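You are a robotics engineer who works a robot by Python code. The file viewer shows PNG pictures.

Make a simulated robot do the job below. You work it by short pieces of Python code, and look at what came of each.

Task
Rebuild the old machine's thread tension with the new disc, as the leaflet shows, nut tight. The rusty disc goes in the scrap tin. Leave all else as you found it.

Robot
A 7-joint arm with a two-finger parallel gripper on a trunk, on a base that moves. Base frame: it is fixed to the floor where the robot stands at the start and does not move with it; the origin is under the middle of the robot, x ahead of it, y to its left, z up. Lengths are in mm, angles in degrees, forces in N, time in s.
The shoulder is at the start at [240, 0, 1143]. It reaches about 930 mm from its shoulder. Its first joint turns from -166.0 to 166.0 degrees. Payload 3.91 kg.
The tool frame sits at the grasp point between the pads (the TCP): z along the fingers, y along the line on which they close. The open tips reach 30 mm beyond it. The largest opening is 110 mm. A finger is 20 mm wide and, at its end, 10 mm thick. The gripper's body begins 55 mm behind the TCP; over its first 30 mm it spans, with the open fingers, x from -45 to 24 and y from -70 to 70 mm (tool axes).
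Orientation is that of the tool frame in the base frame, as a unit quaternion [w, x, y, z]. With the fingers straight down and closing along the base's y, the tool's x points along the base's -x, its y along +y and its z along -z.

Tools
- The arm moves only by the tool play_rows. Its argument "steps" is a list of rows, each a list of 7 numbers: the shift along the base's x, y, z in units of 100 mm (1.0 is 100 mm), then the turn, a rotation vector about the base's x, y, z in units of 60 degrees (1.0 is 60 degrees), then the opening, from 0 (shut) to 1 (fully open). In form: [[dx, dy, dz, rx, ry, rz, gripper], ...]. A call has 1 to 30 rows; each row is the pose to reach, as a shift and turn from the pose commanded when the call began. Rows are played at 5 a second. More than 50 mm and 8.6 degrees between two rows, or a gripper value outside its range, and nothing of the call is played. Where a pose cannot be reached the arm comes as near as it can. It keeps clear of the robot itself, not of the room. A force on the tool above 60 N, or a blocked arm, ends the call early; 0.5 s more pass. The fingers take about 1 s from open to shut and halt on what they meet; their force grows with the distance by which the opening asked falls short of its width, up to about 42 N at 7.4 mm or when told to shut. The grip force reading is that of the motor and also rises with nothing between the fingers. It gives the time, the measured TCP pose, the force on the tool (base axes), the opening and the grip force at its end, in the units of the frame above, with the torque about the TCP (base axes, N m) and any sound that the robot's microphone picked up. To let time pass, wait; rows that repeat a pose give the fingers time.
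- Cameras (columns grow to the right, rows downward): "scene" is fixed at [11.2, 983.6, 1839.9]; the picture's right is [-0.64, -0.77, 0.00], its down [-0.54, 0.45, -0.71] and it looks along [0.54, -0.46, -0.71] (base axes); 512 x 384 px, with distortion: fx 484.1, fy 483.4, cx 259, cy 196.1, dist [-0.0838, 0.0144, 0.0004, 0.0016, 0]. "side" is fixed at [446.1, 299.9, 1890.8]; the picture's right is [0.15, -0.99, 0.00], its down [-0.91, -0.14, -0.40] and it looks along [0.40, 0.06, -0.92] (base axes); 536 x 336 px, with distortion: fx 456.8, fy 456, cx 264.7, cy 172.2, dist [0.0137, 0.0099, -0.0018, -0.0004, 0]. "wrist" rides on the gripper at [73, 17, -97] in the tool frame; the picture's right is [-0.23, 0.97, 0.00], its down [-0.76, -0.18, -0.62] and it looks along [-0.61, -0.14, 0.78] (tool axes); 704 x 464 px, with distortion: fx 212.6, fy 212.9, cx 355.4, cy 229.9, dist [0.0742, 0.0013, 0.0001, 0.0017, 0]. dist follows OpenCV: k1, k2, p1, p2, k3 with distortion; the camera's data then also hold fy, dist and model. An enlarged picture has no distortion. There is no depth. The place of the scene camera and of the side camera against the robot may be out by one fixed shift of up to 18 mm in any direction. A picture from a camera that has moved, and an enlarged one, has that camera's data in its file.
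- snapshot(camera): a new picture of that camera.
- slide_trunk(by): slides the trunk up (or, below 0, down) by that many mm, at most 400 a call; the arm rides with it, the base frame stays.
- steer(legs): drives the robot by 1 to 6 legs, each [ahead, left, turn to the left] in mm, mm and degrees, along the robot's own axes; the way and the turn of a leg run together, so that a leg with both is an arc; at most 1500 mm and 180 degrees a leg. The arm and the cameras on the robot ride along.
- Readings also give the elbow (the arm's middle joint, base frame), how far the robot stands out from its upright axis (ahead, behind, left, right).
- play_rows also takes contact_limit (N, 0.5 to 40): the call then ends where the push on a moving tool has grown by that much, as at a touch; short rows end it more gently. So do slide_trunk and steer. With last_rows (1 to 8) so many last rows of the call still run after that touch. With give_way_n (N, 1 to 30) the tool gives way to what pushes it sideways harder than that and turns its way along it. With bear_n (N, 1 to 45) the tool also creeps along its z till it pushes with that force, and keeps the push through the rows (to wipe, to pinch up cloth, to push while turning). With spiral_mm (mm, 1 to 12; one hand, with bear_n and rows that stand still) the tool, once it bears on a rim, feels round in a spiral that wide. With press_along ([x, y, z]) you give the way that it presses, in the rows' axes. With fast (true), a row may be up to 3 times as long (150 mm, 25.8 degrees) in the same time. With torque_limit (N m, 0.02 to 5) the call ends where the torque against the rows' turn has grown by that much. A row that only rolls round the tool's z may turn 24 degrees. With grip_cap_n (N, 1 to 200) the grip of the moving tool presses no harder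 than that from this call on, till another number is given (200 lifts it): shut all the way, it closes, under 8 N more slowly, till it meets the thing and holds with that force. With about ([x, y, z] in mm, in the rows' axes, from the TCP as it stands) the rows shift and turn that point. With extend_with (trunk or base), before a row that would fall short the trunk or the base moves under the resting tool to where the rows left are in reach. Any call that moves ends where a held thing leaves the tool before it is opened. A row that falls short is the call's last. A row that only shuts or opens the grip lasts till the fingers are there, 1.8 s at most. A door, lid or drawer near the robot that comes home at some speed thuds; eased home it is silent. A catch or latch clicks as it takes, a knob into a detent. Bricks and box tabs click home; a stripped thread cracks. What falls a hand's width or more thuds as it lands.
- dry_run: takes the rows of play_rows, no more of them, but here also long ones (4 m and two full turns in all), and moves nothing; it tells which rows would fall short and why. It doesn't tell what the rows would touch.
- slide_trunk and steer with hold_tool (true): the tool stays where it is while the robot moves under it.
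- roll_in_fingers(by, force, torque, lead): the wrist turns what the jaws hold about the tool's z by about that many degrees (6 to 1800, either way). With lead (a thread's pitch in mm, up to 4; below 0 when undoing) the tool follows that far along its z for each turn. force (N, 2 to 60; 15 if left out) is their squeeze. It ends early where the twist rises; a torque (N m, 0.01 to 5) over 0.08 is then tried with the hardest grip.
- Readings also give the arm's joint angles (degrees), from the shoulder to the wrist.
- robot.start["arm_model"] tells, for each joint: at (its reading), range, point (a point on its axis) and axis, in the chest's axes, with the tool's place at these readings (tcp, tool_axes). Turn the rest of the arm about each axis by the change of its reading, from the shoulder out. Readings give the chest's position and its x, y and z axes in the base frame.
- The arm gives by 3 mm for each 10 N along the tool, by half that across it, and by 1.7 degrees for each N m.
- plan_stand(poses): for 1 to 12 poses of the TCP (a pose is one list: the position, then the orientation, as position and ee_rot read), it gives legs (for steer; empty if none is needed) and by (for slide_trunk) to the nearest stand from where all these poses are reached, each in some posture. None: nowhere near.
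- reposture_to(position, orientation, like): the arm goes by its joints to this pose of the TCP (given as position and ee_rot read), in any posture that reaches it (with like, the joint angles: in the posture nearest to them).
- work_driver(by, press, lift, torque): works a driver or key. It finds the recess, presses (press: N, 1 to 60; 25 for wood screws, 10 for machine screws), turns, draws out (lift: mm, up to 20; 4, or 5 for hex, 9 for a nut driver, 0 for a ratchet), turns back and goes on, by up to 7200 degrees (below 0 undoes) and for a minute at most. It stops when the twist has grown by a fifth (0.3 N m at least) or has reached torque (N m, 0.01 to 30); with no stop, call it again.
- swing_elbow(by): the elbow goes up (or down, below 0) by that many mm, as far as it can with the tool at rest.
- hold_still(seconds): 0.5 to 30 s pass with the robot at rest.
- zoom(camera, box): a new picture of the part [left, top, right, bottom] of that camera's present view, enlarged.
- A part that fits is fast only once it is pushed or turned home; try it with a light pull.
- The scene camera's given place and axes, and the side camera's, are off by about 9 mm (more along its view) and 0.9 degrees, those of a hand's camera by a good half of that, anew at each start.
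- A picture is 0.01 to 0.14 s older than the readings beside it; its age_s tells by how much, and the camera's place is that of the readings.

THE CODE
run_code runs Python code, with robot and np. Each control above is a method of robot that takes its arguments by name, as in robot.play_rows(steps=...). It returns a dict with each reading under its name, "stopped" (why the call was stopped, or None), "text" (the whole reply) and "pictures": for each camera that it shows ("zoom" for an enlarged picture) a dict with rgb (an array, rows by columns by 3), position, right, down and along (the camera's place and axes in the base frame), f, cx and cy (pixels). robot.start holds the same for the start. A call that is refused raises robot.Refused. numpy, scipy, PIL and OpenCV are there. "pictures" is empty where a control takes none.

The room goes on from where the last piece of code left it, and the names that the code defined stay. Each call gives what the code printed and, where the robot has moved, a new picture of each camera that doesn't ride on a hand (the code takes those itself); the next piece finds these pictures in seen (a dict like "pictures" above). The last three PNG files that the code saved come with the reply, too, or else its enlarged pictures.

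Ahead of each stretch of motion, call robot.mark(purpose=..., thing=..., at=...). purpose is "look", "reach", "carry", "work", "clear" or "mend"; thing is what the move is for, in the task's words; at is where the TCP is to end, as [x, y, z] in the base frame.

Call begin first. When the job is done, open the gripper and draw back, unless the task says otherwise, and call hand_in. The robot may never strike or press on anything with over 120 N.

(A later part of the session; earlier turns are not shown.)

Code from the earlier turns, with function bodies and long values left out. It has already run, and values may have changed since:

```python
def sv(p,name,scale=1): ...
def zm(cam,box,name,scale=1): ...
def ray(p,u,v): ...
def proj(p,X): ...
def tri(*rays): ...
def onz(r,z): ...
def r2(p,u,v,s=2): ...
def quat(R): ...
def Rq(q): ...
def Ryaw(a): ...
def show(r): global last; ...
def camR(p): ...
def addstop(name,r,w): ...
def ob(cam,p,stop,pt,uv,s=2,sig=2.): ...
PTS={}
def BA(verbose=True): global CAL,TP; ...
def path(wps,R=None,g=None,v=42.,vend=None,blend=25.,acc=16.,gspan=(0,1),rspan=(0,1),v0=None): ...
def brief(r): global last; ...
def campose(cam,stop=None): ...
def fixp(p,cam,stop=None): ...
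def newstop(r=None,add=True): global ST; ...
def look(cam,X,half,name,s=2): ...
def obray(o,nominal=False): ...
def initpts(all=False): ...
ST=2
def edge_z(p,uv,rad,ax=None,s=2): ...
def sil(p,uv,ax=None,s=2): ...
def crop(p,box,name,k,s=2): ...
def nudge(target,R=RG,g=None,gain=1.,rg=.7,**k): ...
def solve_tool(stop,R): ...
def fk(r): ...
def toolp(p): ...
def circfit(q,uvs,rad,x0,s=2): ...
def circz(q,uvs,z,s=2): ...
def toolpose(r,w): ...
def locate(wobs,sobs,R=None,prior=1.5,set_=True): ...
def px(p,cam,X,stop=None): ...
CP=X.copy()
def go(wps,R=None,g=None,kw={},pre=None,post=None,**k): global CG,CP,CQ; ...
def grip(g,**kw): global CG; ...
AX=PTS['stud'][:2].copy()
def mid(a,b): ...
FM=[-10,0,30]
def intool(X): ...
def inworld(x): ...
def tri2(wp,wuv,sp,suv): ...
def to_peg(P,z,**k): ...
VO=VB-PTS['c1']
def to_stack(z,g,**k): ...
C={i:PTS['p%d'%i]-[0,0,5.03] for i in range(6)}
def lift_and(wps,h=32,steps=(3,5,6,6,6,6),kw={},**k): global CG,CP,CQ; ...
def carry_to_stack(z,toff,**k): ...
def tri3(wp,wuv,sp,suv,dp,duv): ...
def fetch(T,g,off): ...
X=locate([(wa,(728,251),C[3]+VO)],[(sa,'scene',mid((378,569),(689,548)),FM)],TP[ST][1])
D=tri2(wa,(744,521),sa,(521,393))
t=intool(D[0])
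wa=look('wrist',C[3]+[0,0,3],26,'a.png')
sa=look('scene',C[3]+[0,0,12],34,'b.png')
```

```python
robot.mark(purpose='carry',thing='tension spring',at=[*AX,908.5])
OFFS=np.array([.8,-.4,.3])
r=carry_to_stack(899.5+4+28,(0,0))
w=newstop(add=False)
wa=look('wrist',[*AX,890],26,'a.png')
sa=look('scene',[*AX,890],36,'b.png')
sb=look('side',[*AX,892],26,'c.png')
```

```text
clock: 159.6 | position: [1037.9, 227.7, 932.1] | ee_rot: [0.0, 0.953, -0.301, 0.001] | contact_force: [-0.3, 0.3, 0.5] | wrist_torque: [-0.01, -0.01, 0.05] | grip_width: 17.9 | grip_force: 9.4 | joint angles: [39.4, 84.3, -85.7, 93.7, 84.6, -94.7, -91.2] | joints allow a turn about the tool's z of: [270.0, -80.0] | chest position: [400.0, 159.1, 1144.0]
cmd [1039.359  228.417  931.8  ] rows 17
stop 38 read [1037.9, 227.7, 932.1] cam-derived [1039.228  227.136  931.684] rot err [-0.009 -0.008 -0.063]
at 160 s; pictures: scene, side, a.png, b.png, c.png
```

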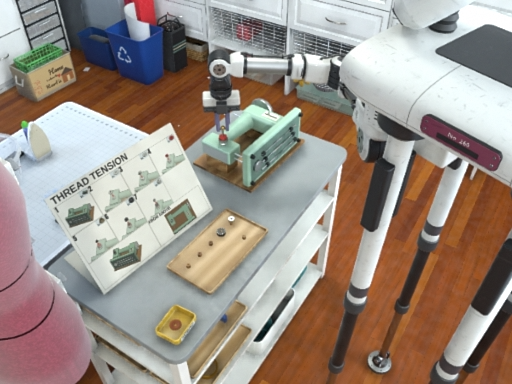

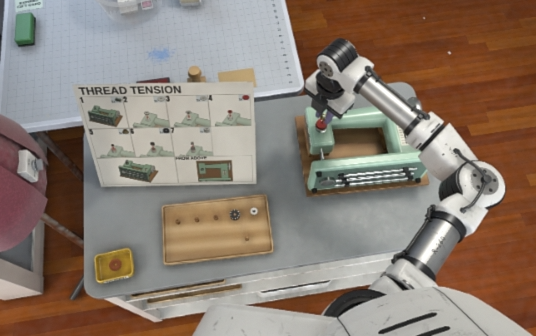

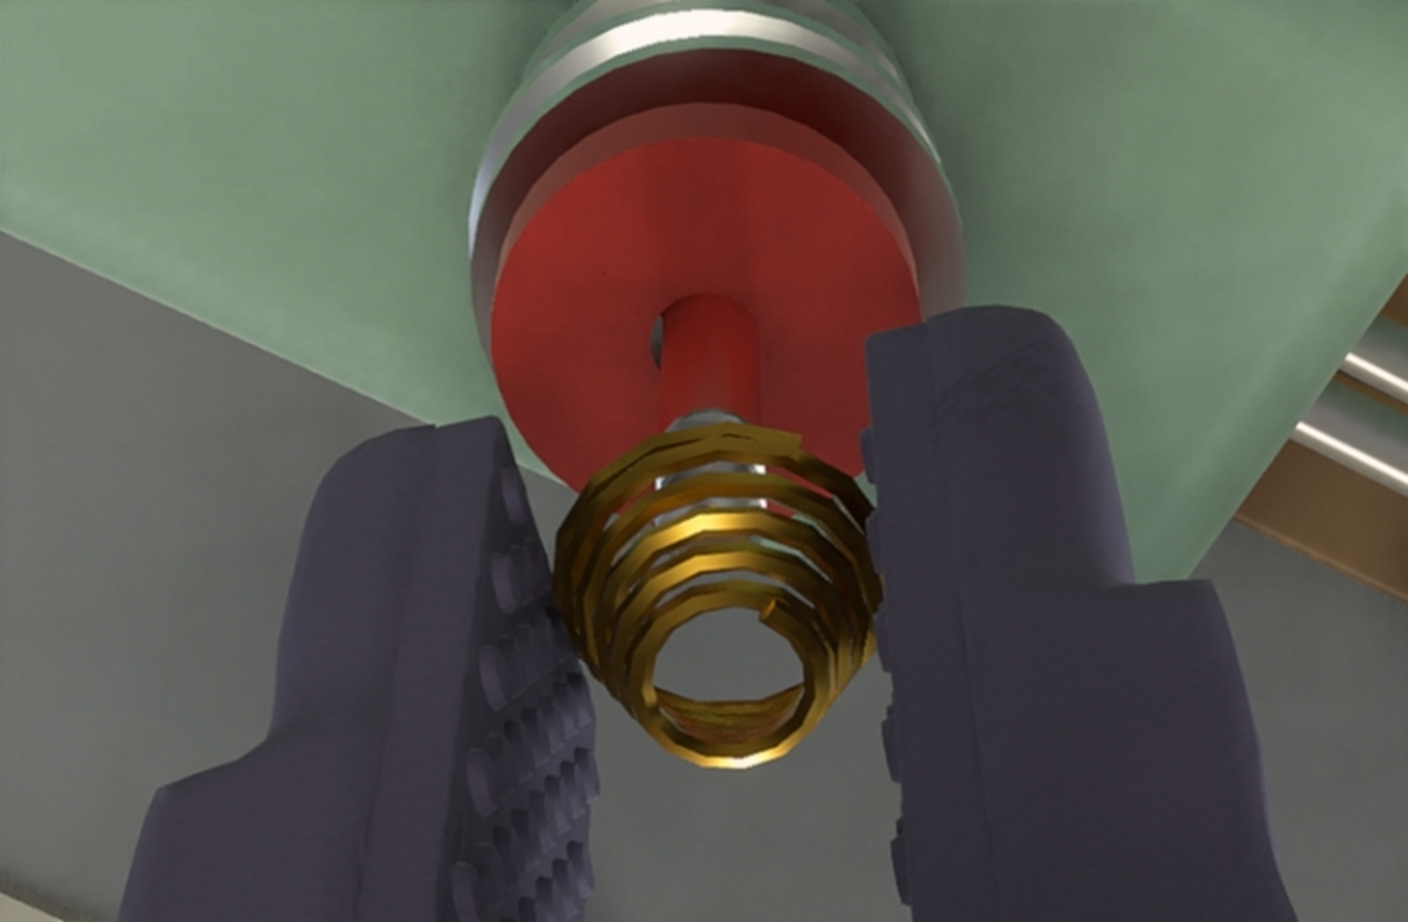

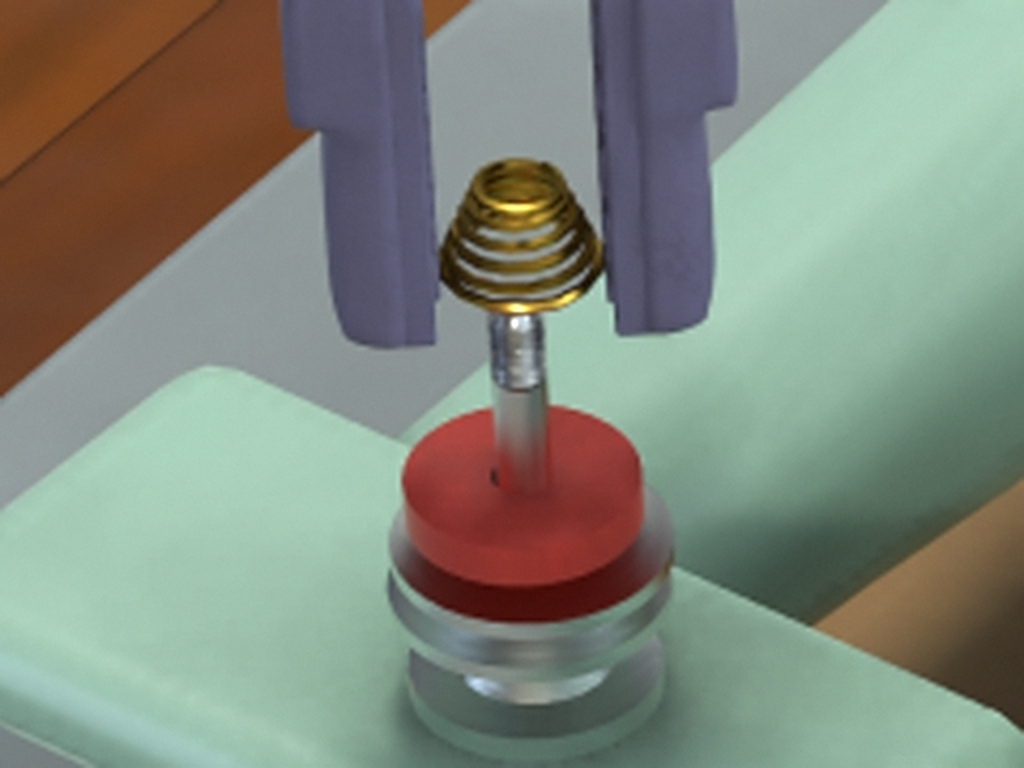

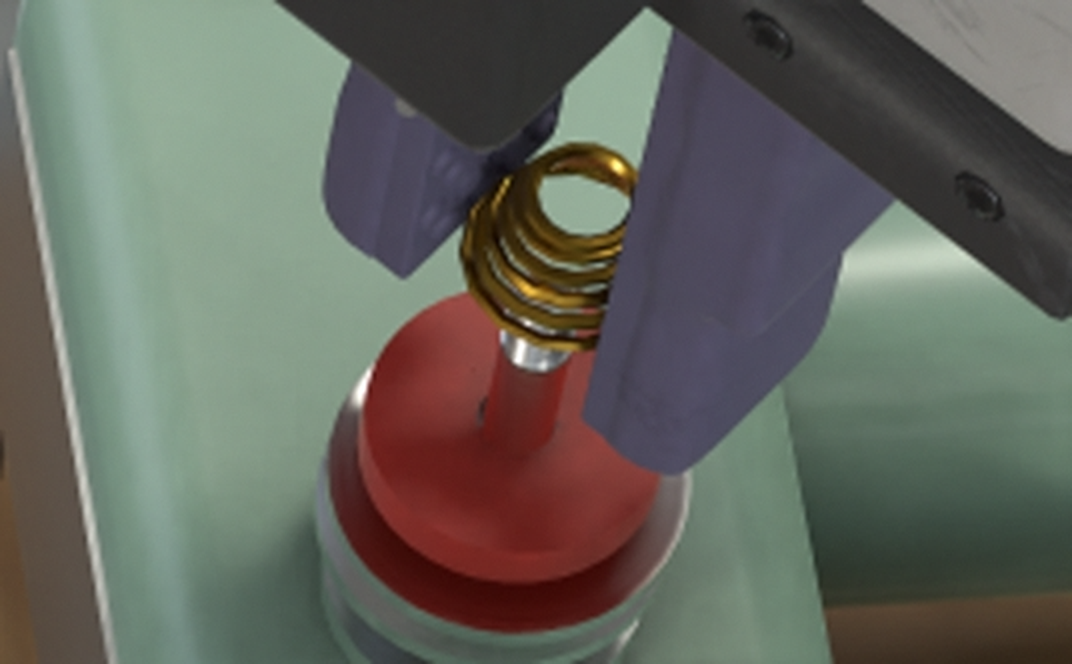

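```python
RC=tri(r2(fixp(sa,'scene'),522.5,476),r2(fixp(sb,'side'),518,416));print(RC)
X=locate([(wa,(706,342),[1038.95,228.95,877.1])],[(sa,'scene',mid((435,345),(617,336)),FM),(sb,'side',mid((404,279),(582,416)),FM)],TP[ST][1])
D=tri3(wa,(729,683),sa,(518,185),sb,(585,196));print(D,intool(D[0]),PTS['stud']-D[0])
D2=tri2(wa,(720,582),sa,(522,263));print(D2,intool(D2[0]),PTS['stud']-D2[0])
```

```text
(array([1039.086,  228.676,  876.832]), [0.06376948737227703, 0.06376948737277786])
located [1038.785  227.463  931.908] [0.1  0.09 0.14] reading [1038.836  227.141  931.827] cmd [1039.359  228.417  931.8  ]
(array([1038.316,  227.589,  915.01 ]), [0.07245027788465605, 0.12040358716486732, 0.14540093966458997]) [-0.46   0.166 16.898] [  0.243   1.228 -15.496]
(array([1038.398,  227.834,  905.068]), [0.23183980529653217, 0.23183980529627685]) [-0.535 -0.083 26.84 ] [ 0.161  0.983 -5.554]
at 160 s; pictures: none, as the robot has not moved
```

```python
a=CP[:2]+[.15,1.05]
r=go([[*a,CP[2]-1.5],[*a,CP[2]-23.6]],None,0,v=3.5,acc=.7,v0=1.8,vend=1.5,blend=.7,kw=dict(contact_limit=4))
w=newstop(add=False)
wa=look('wrist',[*AX,884],26,'a.png')
sa=look('scene',[*AX,882],30,'b.png')
```

```text
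clock: 161.8 | position: [1037.9, 229.0, 908.6] | ee_rot: [0.001, 0.953, -0.301, 0.001] | contact_force: [-0.5, -2.9, 0.6] | wrist_torque: [-0.06, 0.0, 0.02] | grip_width: 17.9 | grip_force: 10.0 | joint angles: [39.2, 82.4, -87.2, 93.3, 82.5, -93.3, -91.3] | joints allow a turn about the tool's z of: [270.0, -80.0] | chest position: [399.9, 158.8, 1144.0]
cmd [1039.509  229.467  908.2  ] rows 9
stop 39 read [1037.9, 229.0, 908.6] cam-derived [1039.657  228.459  908.516] rot err [-0.143 -0.051 -0.121]
at 162 s; pictures: scene, side, a.png, b.png
```

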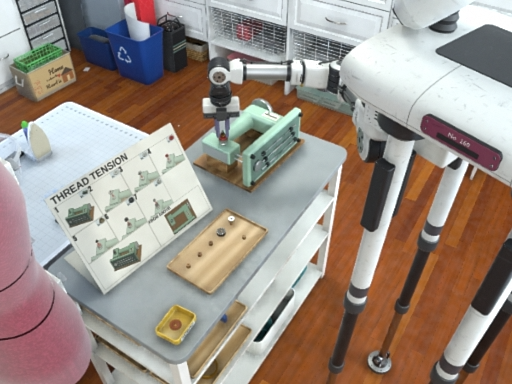

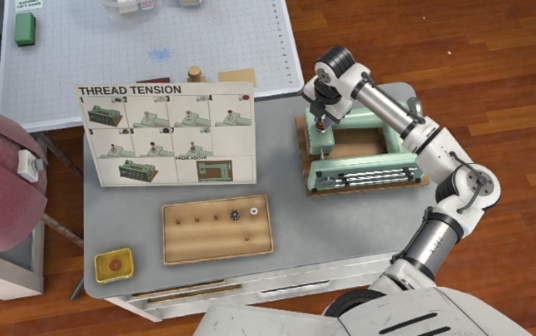

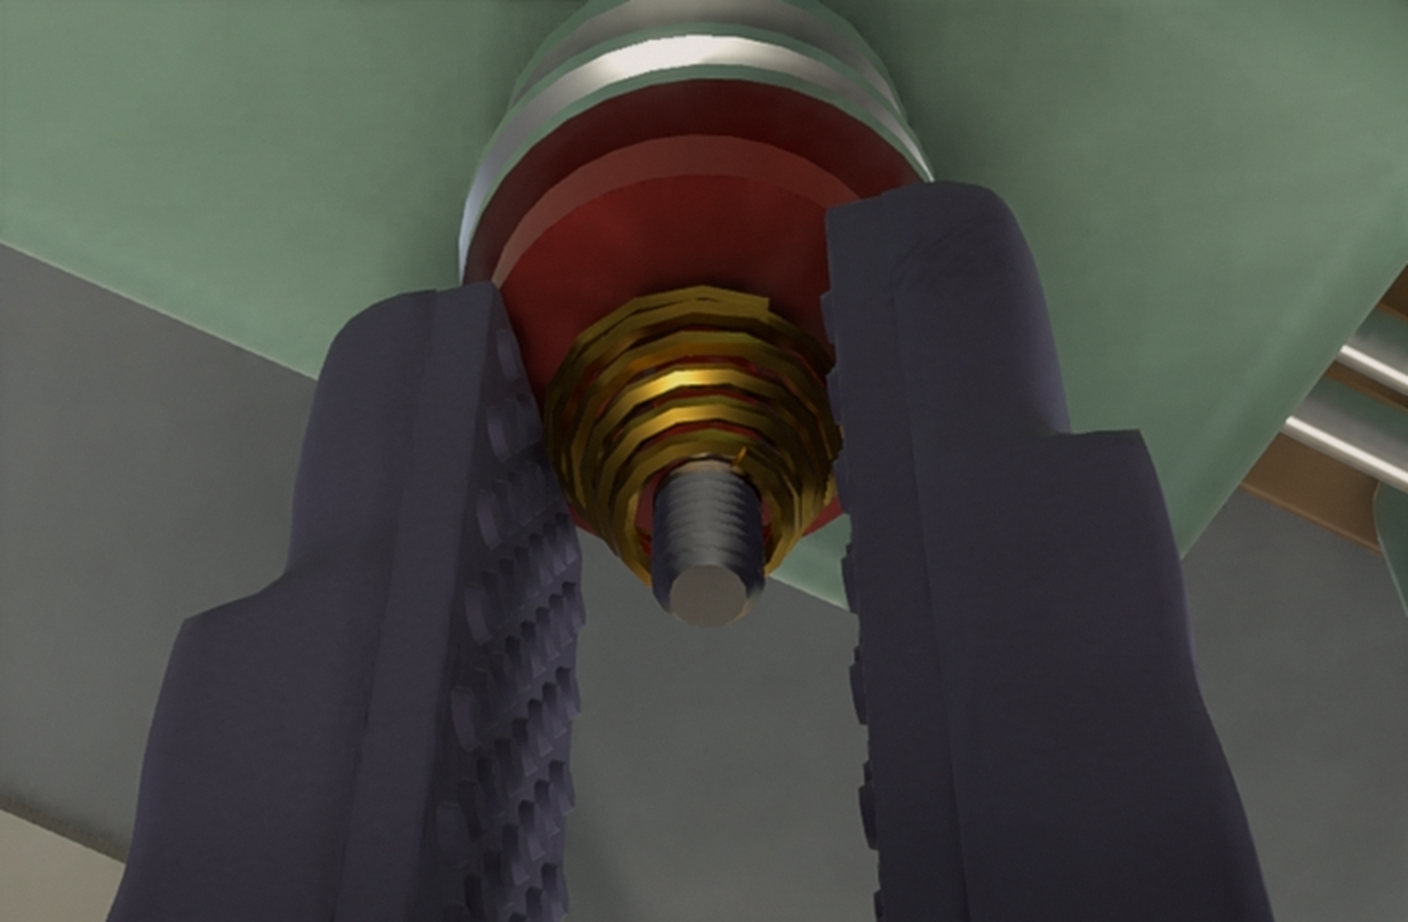

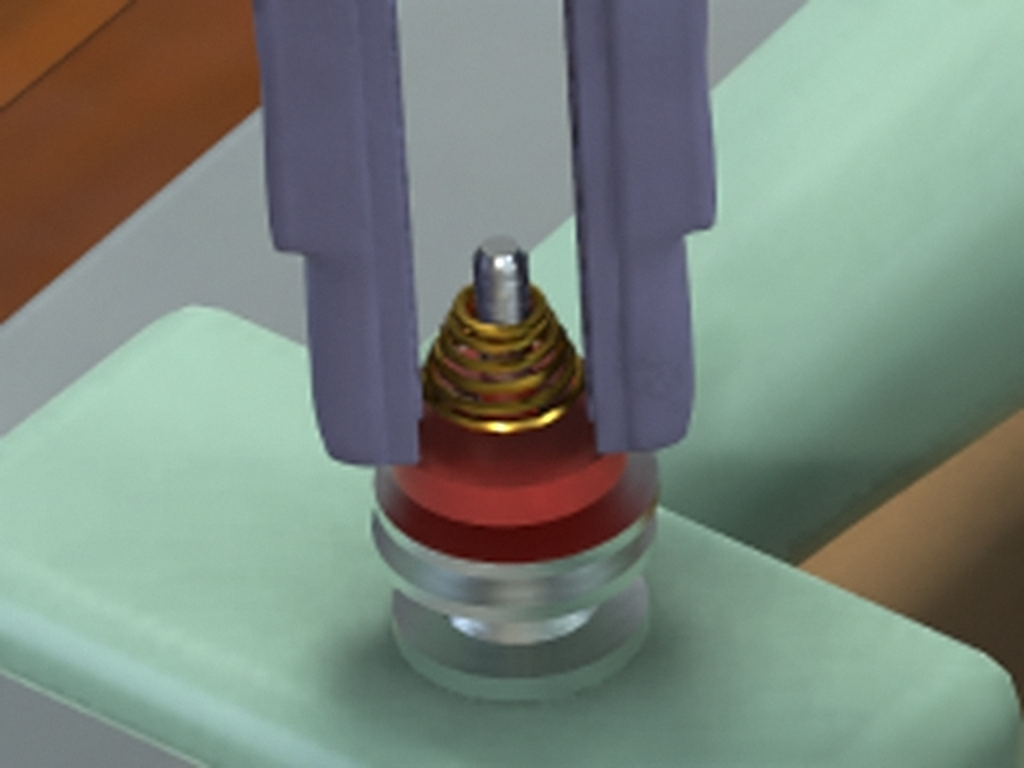

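```python
robot.mark(purpose='clear',thing='tension spring',at=[*AX,908.5])
grip(28)
robot.mark(purpose='reach',thing='tension dial',at=[804.5,423,778.5])
r=fetch([804.5,423.0,778.6],37,[.3,-.7,.8])
w=newstop(add=False)
wa=look('wrist',C[2]+[0,0,0],26,'a.png')
sa=look('scene',C[2]+[0,0,6],34,'b.png')
sb=look('scene',[*AX,880],30,'c.png')
```

```text
clock: 162.7 | position: [1039.0, 230.1, 908.9] | ee_rot: [0.001, 0.953, -0.301, 0.001] | contact_force: [-1.1, -0.2, 0.5] | mean force: [-0.06, -1.93, 0.63] | wrist_torque: [-0.02, 0.0, 0.01] | grip_width: 28.0 | grip_force: 0.0 | joint angles: [39.1, 82.4, -87.3, 93.3, 82.5, -93.3, -91.1] | joints allow a turn about the tool's z of: [270.0, -80.0] | chest position: [400.0, 159.0, 1144.0]
clock: 165.9 | position: [802.8, 424.7, 779.2] | ee_rot: [0.001, 0.953, -0.301, 0.002] | contact_force: [0.2, -0.3, -0.6] | wrist_torque: [0.0, -0.02, 0.02] | grip_width: 35.7 | grip_force: 0.0 | joint angles: [21.5, 72.6, -105.3, 117.7, 67.3, -85.3, -45.5] | joints allow a turn about the tool's z of: [240.0, -130.0] | chest position: [398.5, 159.6, 1144.6]
cmd [804.8 422.3 779.4] rows 15
stop 40 read [802.8, 424.7, 779.2] cam-derived [803.693 423.013 780.977] rot err [-0.093 -0.152 -0.086]
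at 166 s; pictures: scene, side, a.png, b.png, c.png
```

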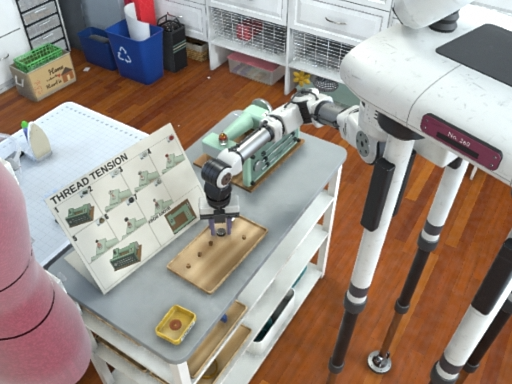

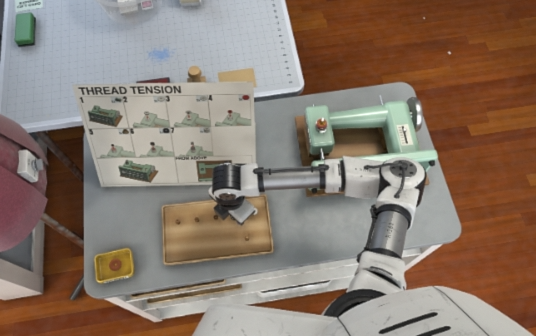

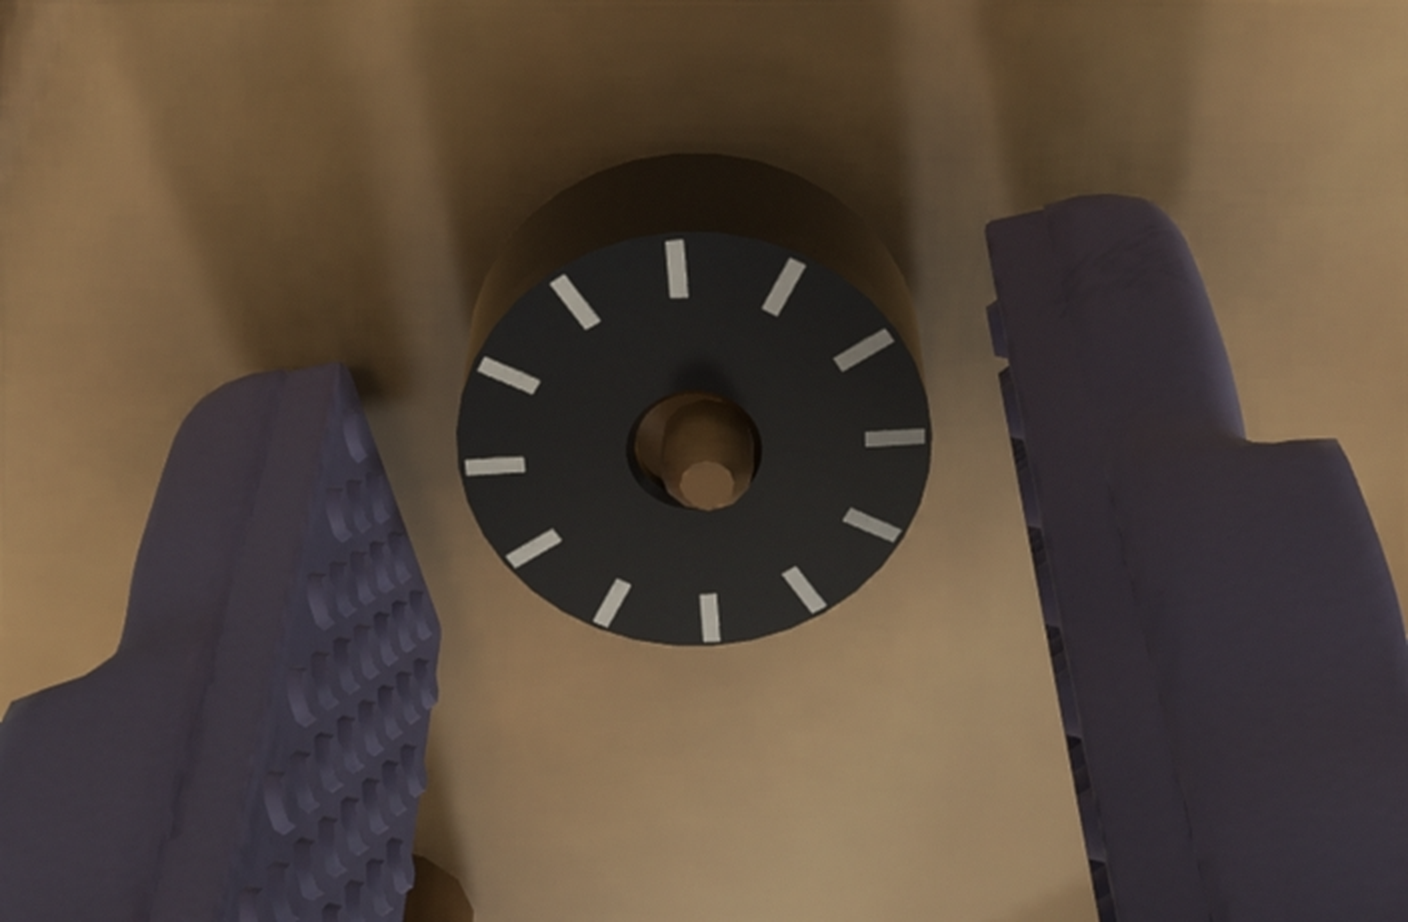

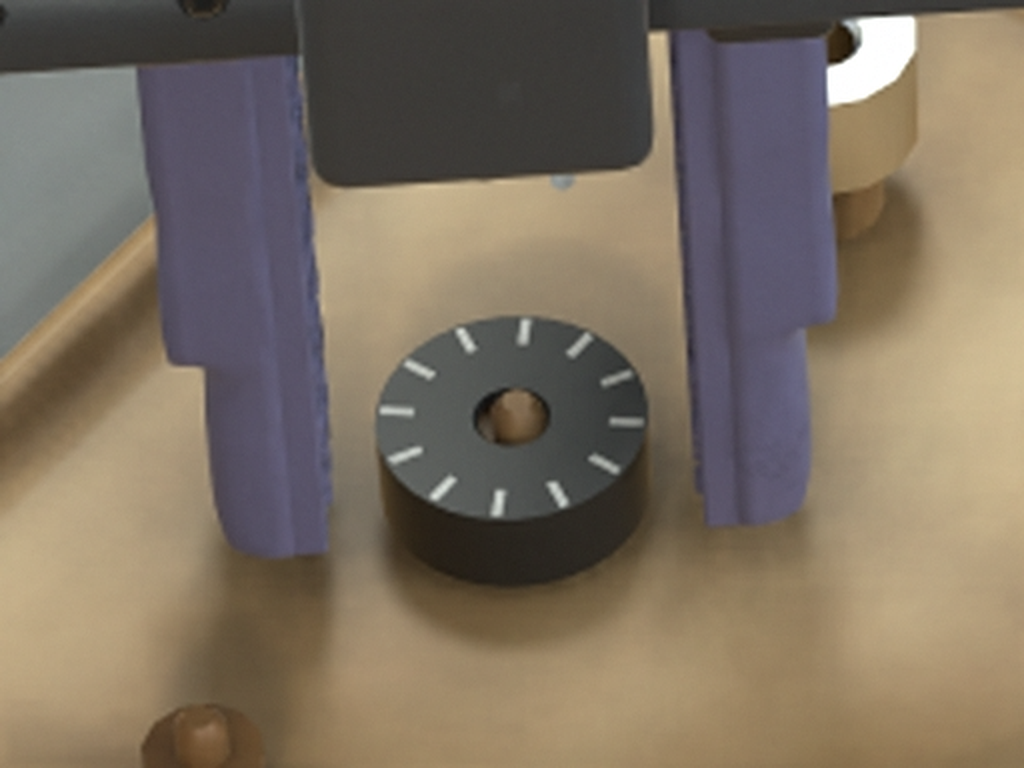

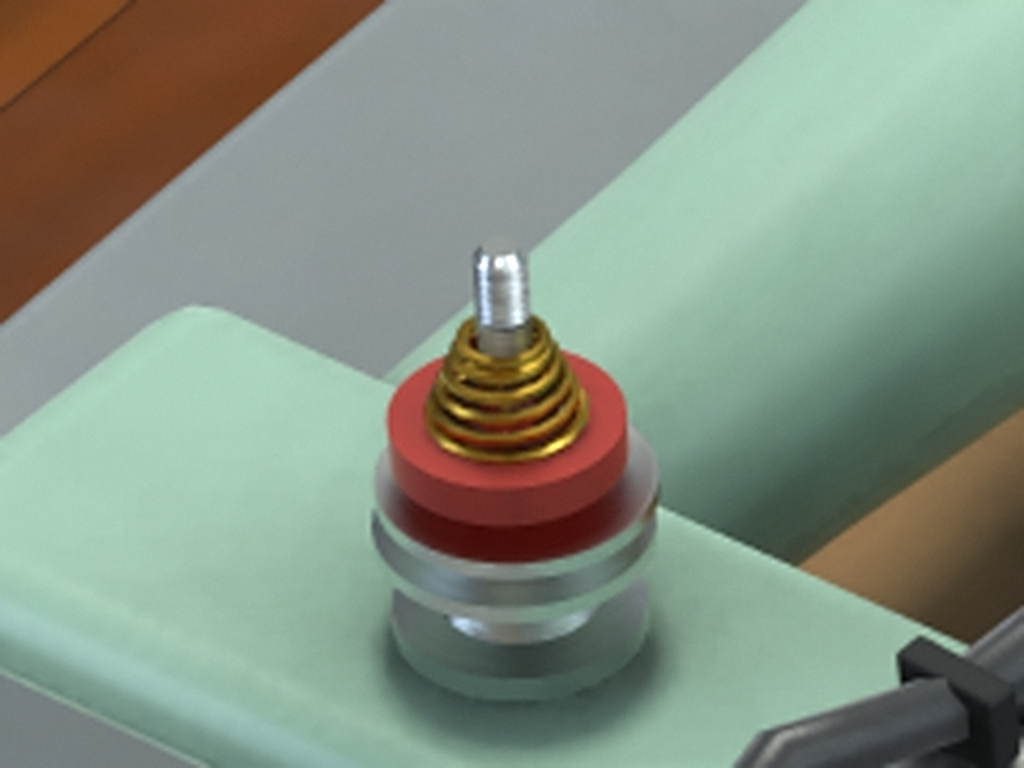

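```python
X=locate([(wa,(707,485),PTS['p2'])],[(sa,'scene',mid((328,552),(708,528)),FM)],TP[ST][1])
D=tri2(wa,(694,452),sa,(511,417));t=intool(D[0]);print(D,t)
assert abs(t[0])<2.5 and abs(t[1])<.7 and 20<t[2]<25.5
grip(0,grip_cap_n=14)
assert 25<last['grip_width']<28
robot.mark(purpose='carry',thing='tension dial',at=[*AX,890.1+t[2]])
OFFS=np.array([.6,-.1,0])
r=carry_to_stack(899.5+2.5+5+t[2],(t[0],0))
w=newstop(add=False)
wa=look('wrist',[*AX,888],30,'a.png')
sa=look('scene',[*AX,890],36,'b.png')
sb=look('side',[*AX,892],26,'c.png')
```

```text
located [803.082 423.973 781.829] [0.02 0.02] reading [802.916 423.667 779.86 ] cmd [804.8 422.3 779.4]
(array([804.782, 422.591, 756.439]), [0.10765505928651208, 0.1076550592866562]) [ 2.107  0.158 25.396]
clock: 167.3 | position: [802.8, 424.6, 779.2] | ee_rot: [0.001, 0.953, -0.301, 0.002] | contact_force: [0.3, -0.1, 0.2] | mean force: [0.06, 0.15, 0.3] | wrist_torque: [0.01, 0.04, 0.01] | grip_width: 26.1 | grip_force: 12.7 | joint angles: [21.6, 72.6, -105.3, 117.8, 67.3, -85.3, -45.5] | joints allow a turn about the tool's z of: [240.0, -130.0] | chest position: [398.4, 159.7, 1144.6]
clock: 171.0 | position: [1036.0, 229.7, 932.0] | ee_rot: [0.001, 0.953, -0.301, 0.002] | contact_force: [0.4, -0.2, -0.4] | wrist_torque: [0.05, -0.02, 0.01] | grip_width: 26.1 | grip_force: 12.3 | joint angles: [39.3, 84.4, -85.8, 94.2, 84.5, -94.6, -90.6] | joints allow a turn about the tool's z of: [270.0, -80.0] | chest position: [398.4, 159.0, 1144.3]
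cmd [1037.433  229.926  932.396] rows 16
stop 41 read [1036.0, 229.7, 932.0] cam-derived [1035.722  228.367  932.887] rot err [-0.109 -0.123 -0.063]
at 171 s; pictures: scene, side, a.png, b.png, c.png
```

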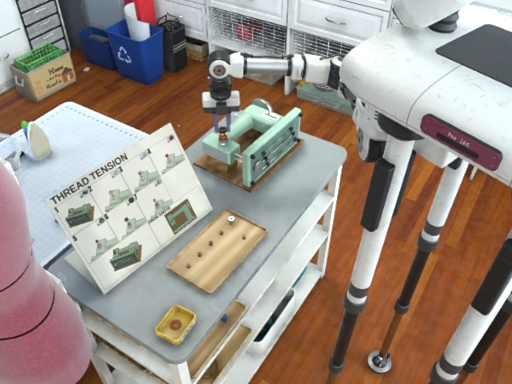

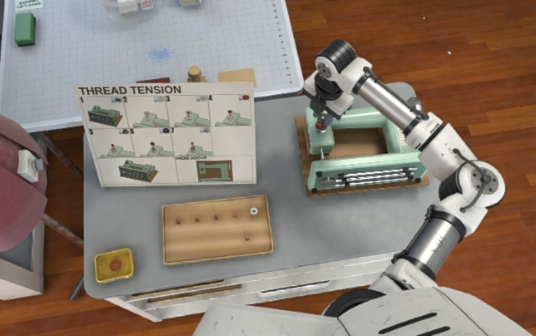

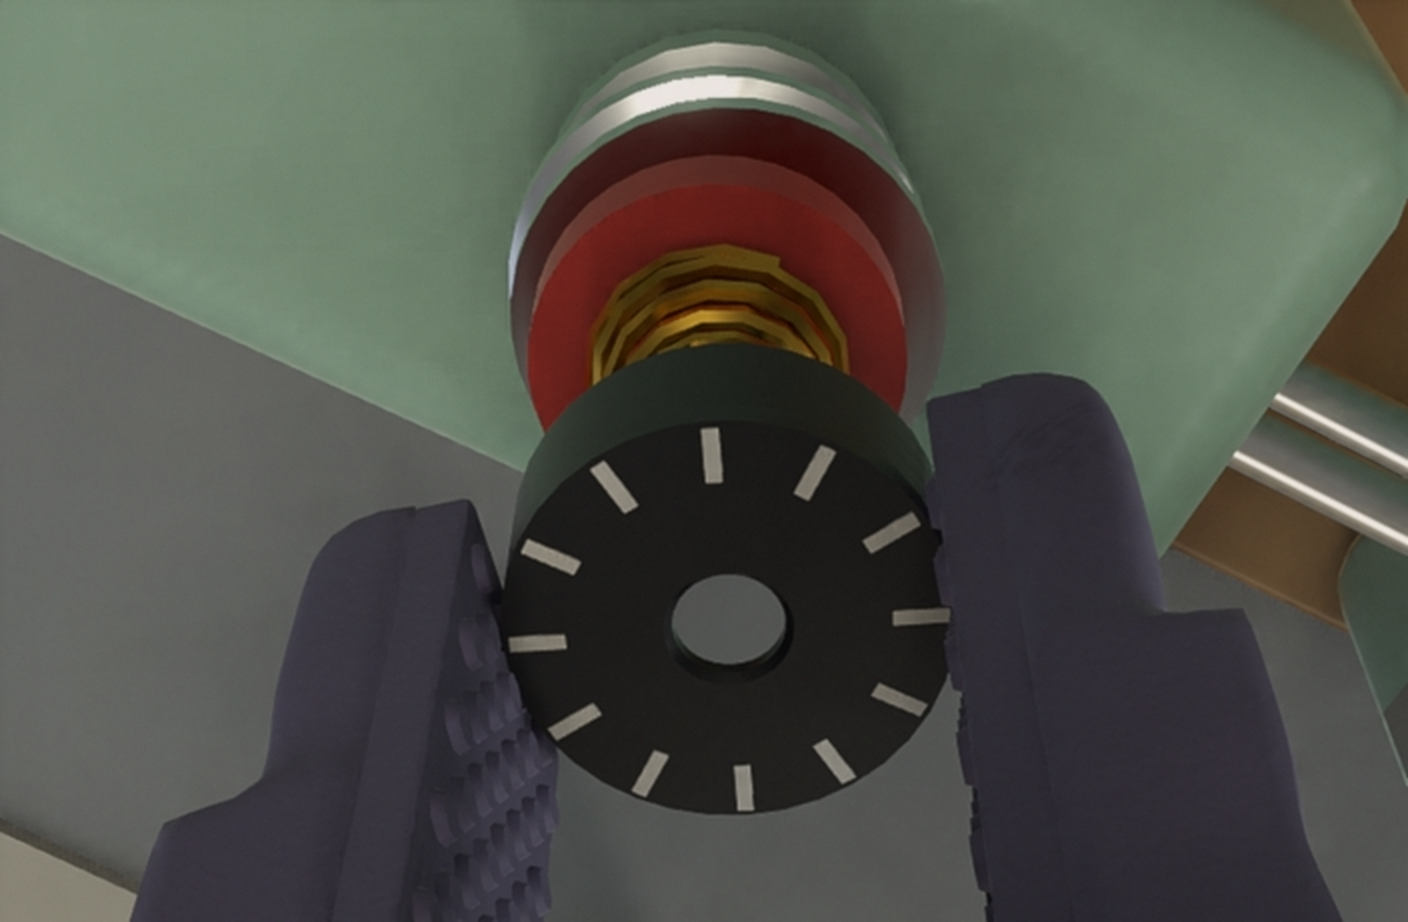

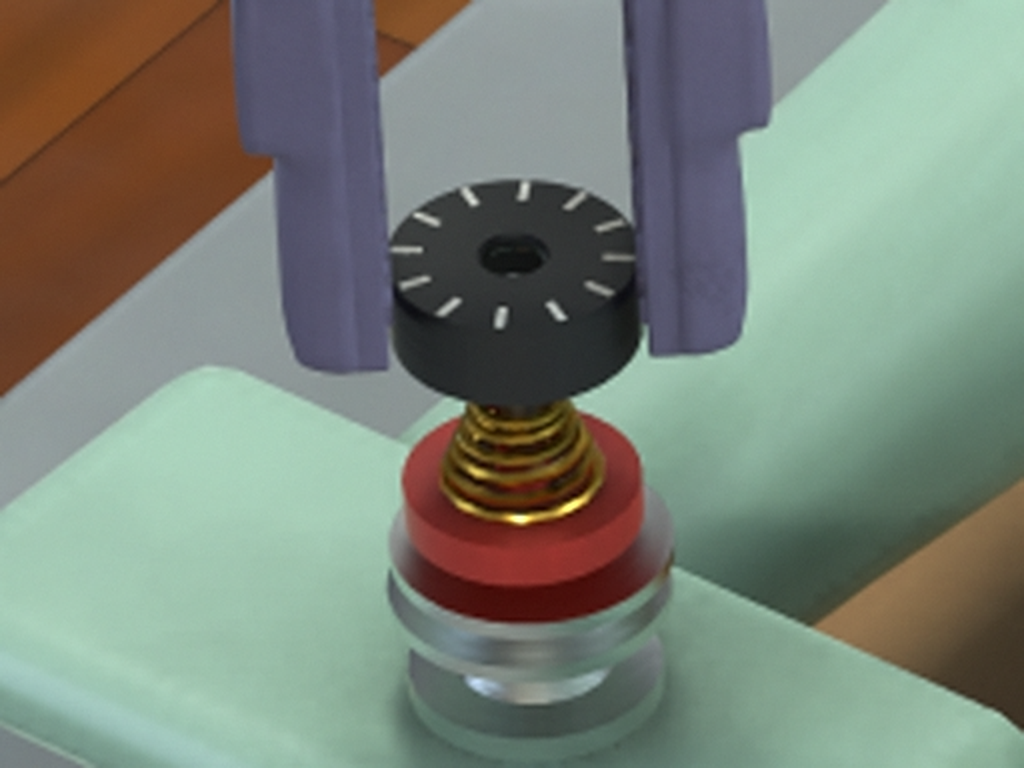

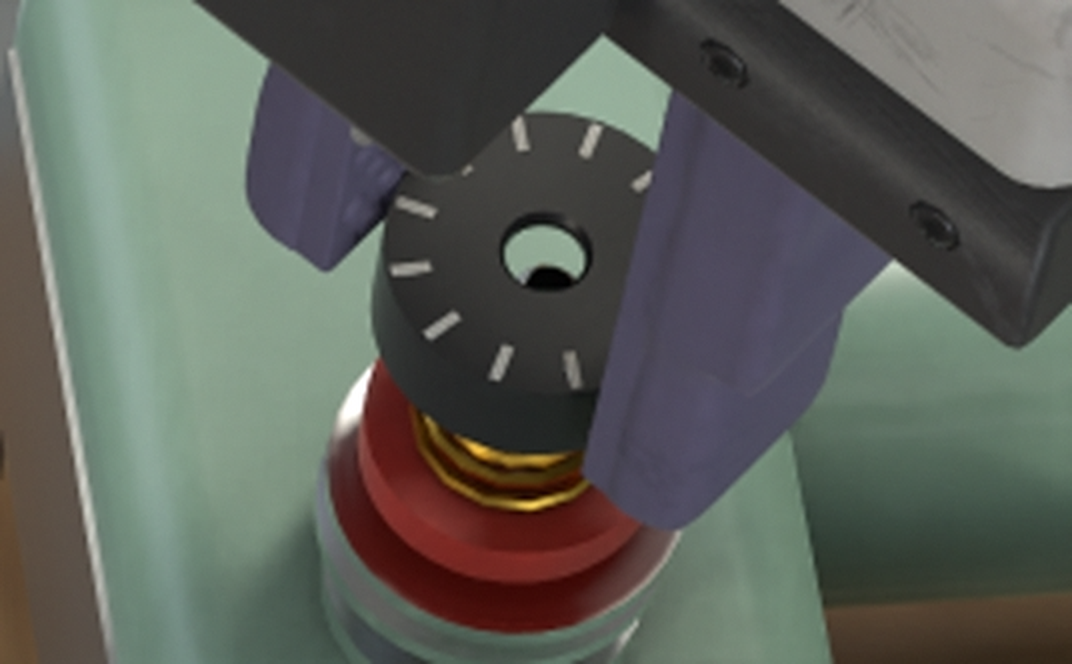

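```python
az=np.radians(-48);REDE=np.array([1038.95,228.95,877.1])+12.85*np.array([np.cos(az),np.sin(az),0])
X=locate([(wa,(718,185),REDE)],[(sa,'scene',mid((387,370),(650,356)),FM),(sb,'side',mid((327,273),(583,476)),FM)],TP[ST][1])
D=tri3(wa,(729,630),sa,(513,254),sb,(547,252));print(D,intool(D[0]),PTS['stud']-D[0])
```

```text
located [1036.088  230.491  931.738] [0.22 0.06 0.26] reading [1035.926  229.067  932.388] cmd [1037.433  229.926  932.396]
(array([1036.938,  229.778,  907.83 ]), [0.08530804627119201, 0.11422677145520174, 0.12297112164907026]) [ 1.037  0.088 23.912] [ 1.621 -0.961 -8.316]
at 171 s; pictures: none, as the robot has not moved
```

```python
a=CP[:2]+[1.45,-.9]
r=go([[*a,CP[2]-2],[*a,CP[2]-17.5]],None,0,v=3,acc=.6,v0=2,vend=1.2,blend=1,kw=dict(contact_limit=4))
w=newstop(add=False)
wa=look('wrist',[*AX,886],26,'a.png')
sa=look('scene',[*AX,886],32,'b.png')
```

```text
clock: 172.7 | position: [1038.1, 228.4, 923.9] | ee_rot: [0.001, 0.953, -0.301, 0.002] | contact_force: [-0.4, 0.7, 0.4] | wrist_torque: [0.01, 0.04, -0.02] | grip_width: 26.1 | grip_force: 12.1 | joint angles: [39.3, 83.6, -86.2, 93.8, 83.7, -94.1, -90.9] | joints allow a turn about the tool's z of: [270.0, -80.0] | chest position: [398.4, 159.1, 1144.2] | stopped in row 6: the force on the tool changed by as much as was asked; the commanded pose now lies on the row's line, as far along as the tool got
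STOPPED
cmd [1038.883  229.026  923.9  ] rows 8
stop 42 read [1038.1, 228.4, 923.9] cam-derived [1038.667  229.664  923.82 ] rot err [-0.061 -0.138 -0.082]
at 173 s; pictures: scene, side, a.png, b.png
```

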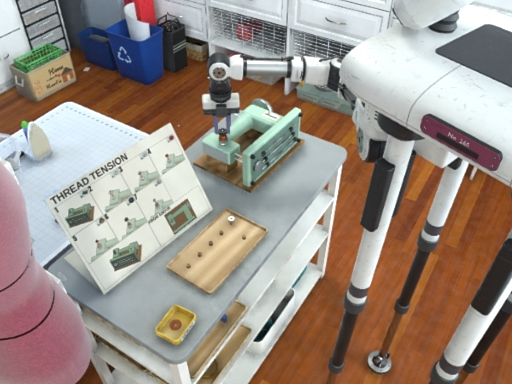

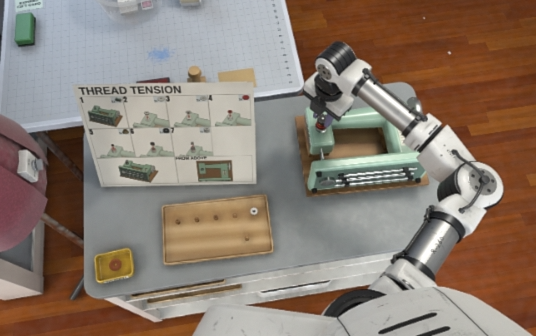

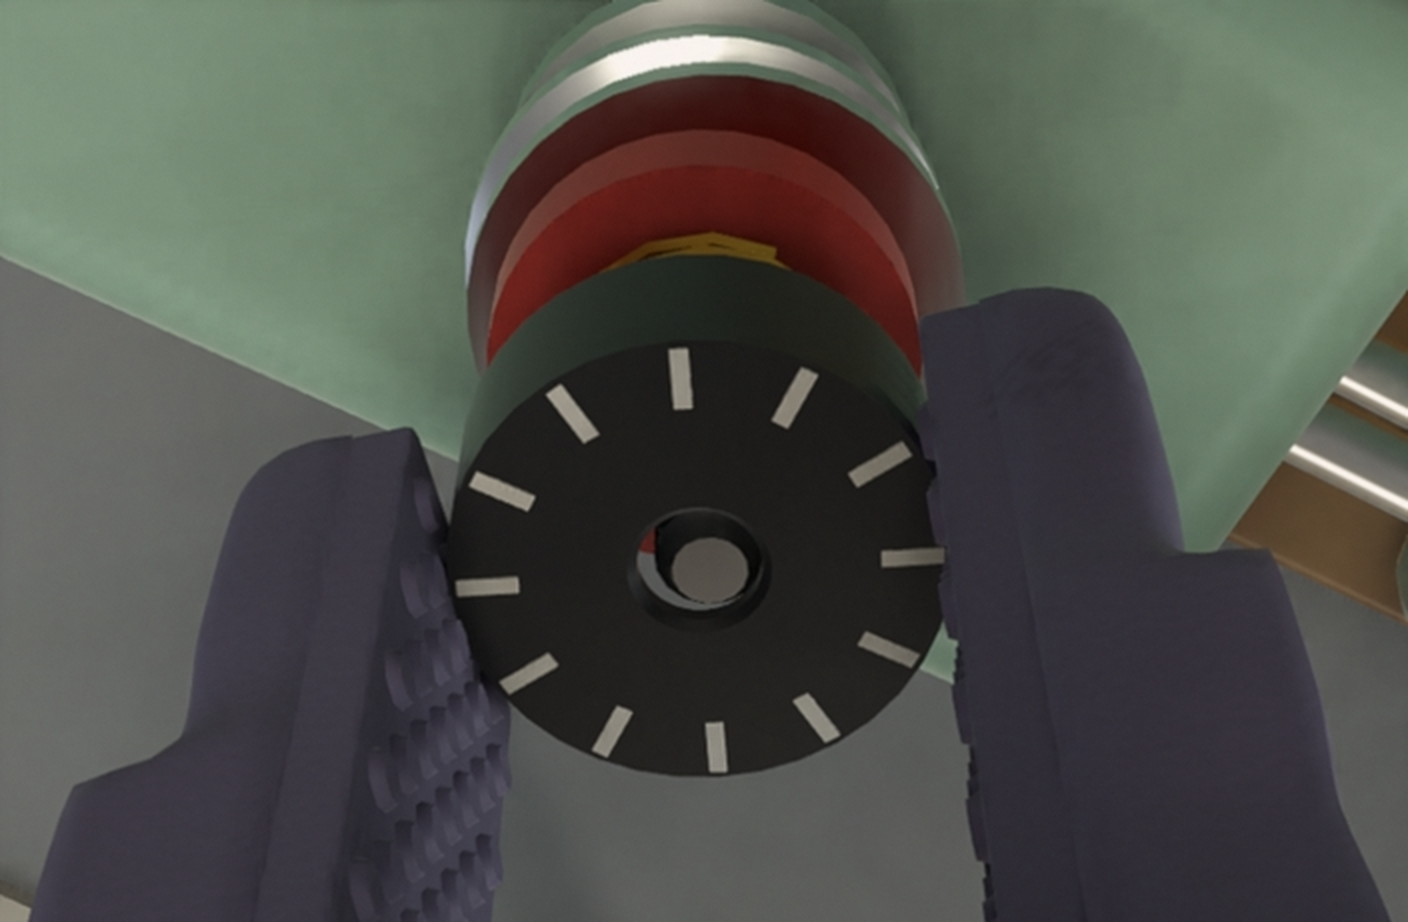

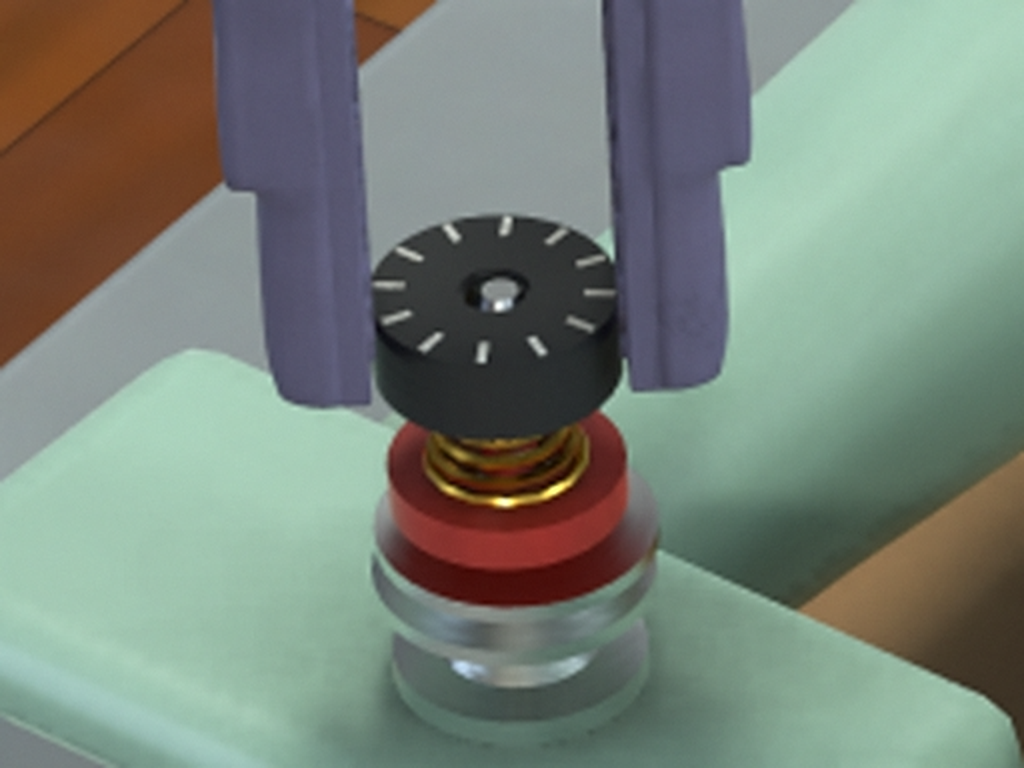

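```python
X=locate([(wa,(709,569),PTS['stud'])],[(sa,'scene',mid((370,404),(632,391)),FM)],TP[ST][1])
D=tri2(wa,(699,572),sa,(494,289));d=PTS['stud']-D[0];print(D,intool(D[0]),d)
a=CP[:2]+d[:2];CP[2]=X[2]
r=go([[*a,CP[2]-.7],[*a,CP[2]-(D[0][2]-890.3)]],None,0,v=2.5,acc=.6,v0=1,vend=1.2,blend=.4,kw=dict(contact_limit=5))
w=newstop(add=False)
wa=look('wrist',[*AX,886],26,'a.png')
sa=look('scene',[*AX,886],32,'b.png')
```

```text
located [1037.957  229.846  923.684] [0.01 0.01] reading [1038.18   228.862  923.879] cmd [1038.883  229.026  923.9  ]
(array([1038.927,  229.164,  899.788]), [0.014991628049649743, 0.01499162804955238]) [ 1.124  0.013 23.899] [-0.368 -0.347 -0.274]
clock: 174.3 | position: [1037.7, 228.3, 914.6] | ee_rot: [0.0, 0.953, -0.301, 0.002] | contact_force: [-1.1, 0.6, -0.1] | wrist_torque: [-0.01, 0.02, 0.06] | grip_width: 26.1 | grip_force: 12.0 | joint angles: [39.4, 82.9, -86.8, 93.8, 83.0, -93.6, -91.0] | joints allow a turn about the tool's z of: [270.0, -80.0] | chest position: [398.4, 159.1, 1144.2]
cmd [1038.515  228.679  914.196] rows 6
stop 43 read [1037.7, 228.3, 914.6] cam-derived [1039.189  228.618  916.139] rot err [-0.03  -0.151 -0.082]
at 174 s; pictures: scene, side, a.png, b.png
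```

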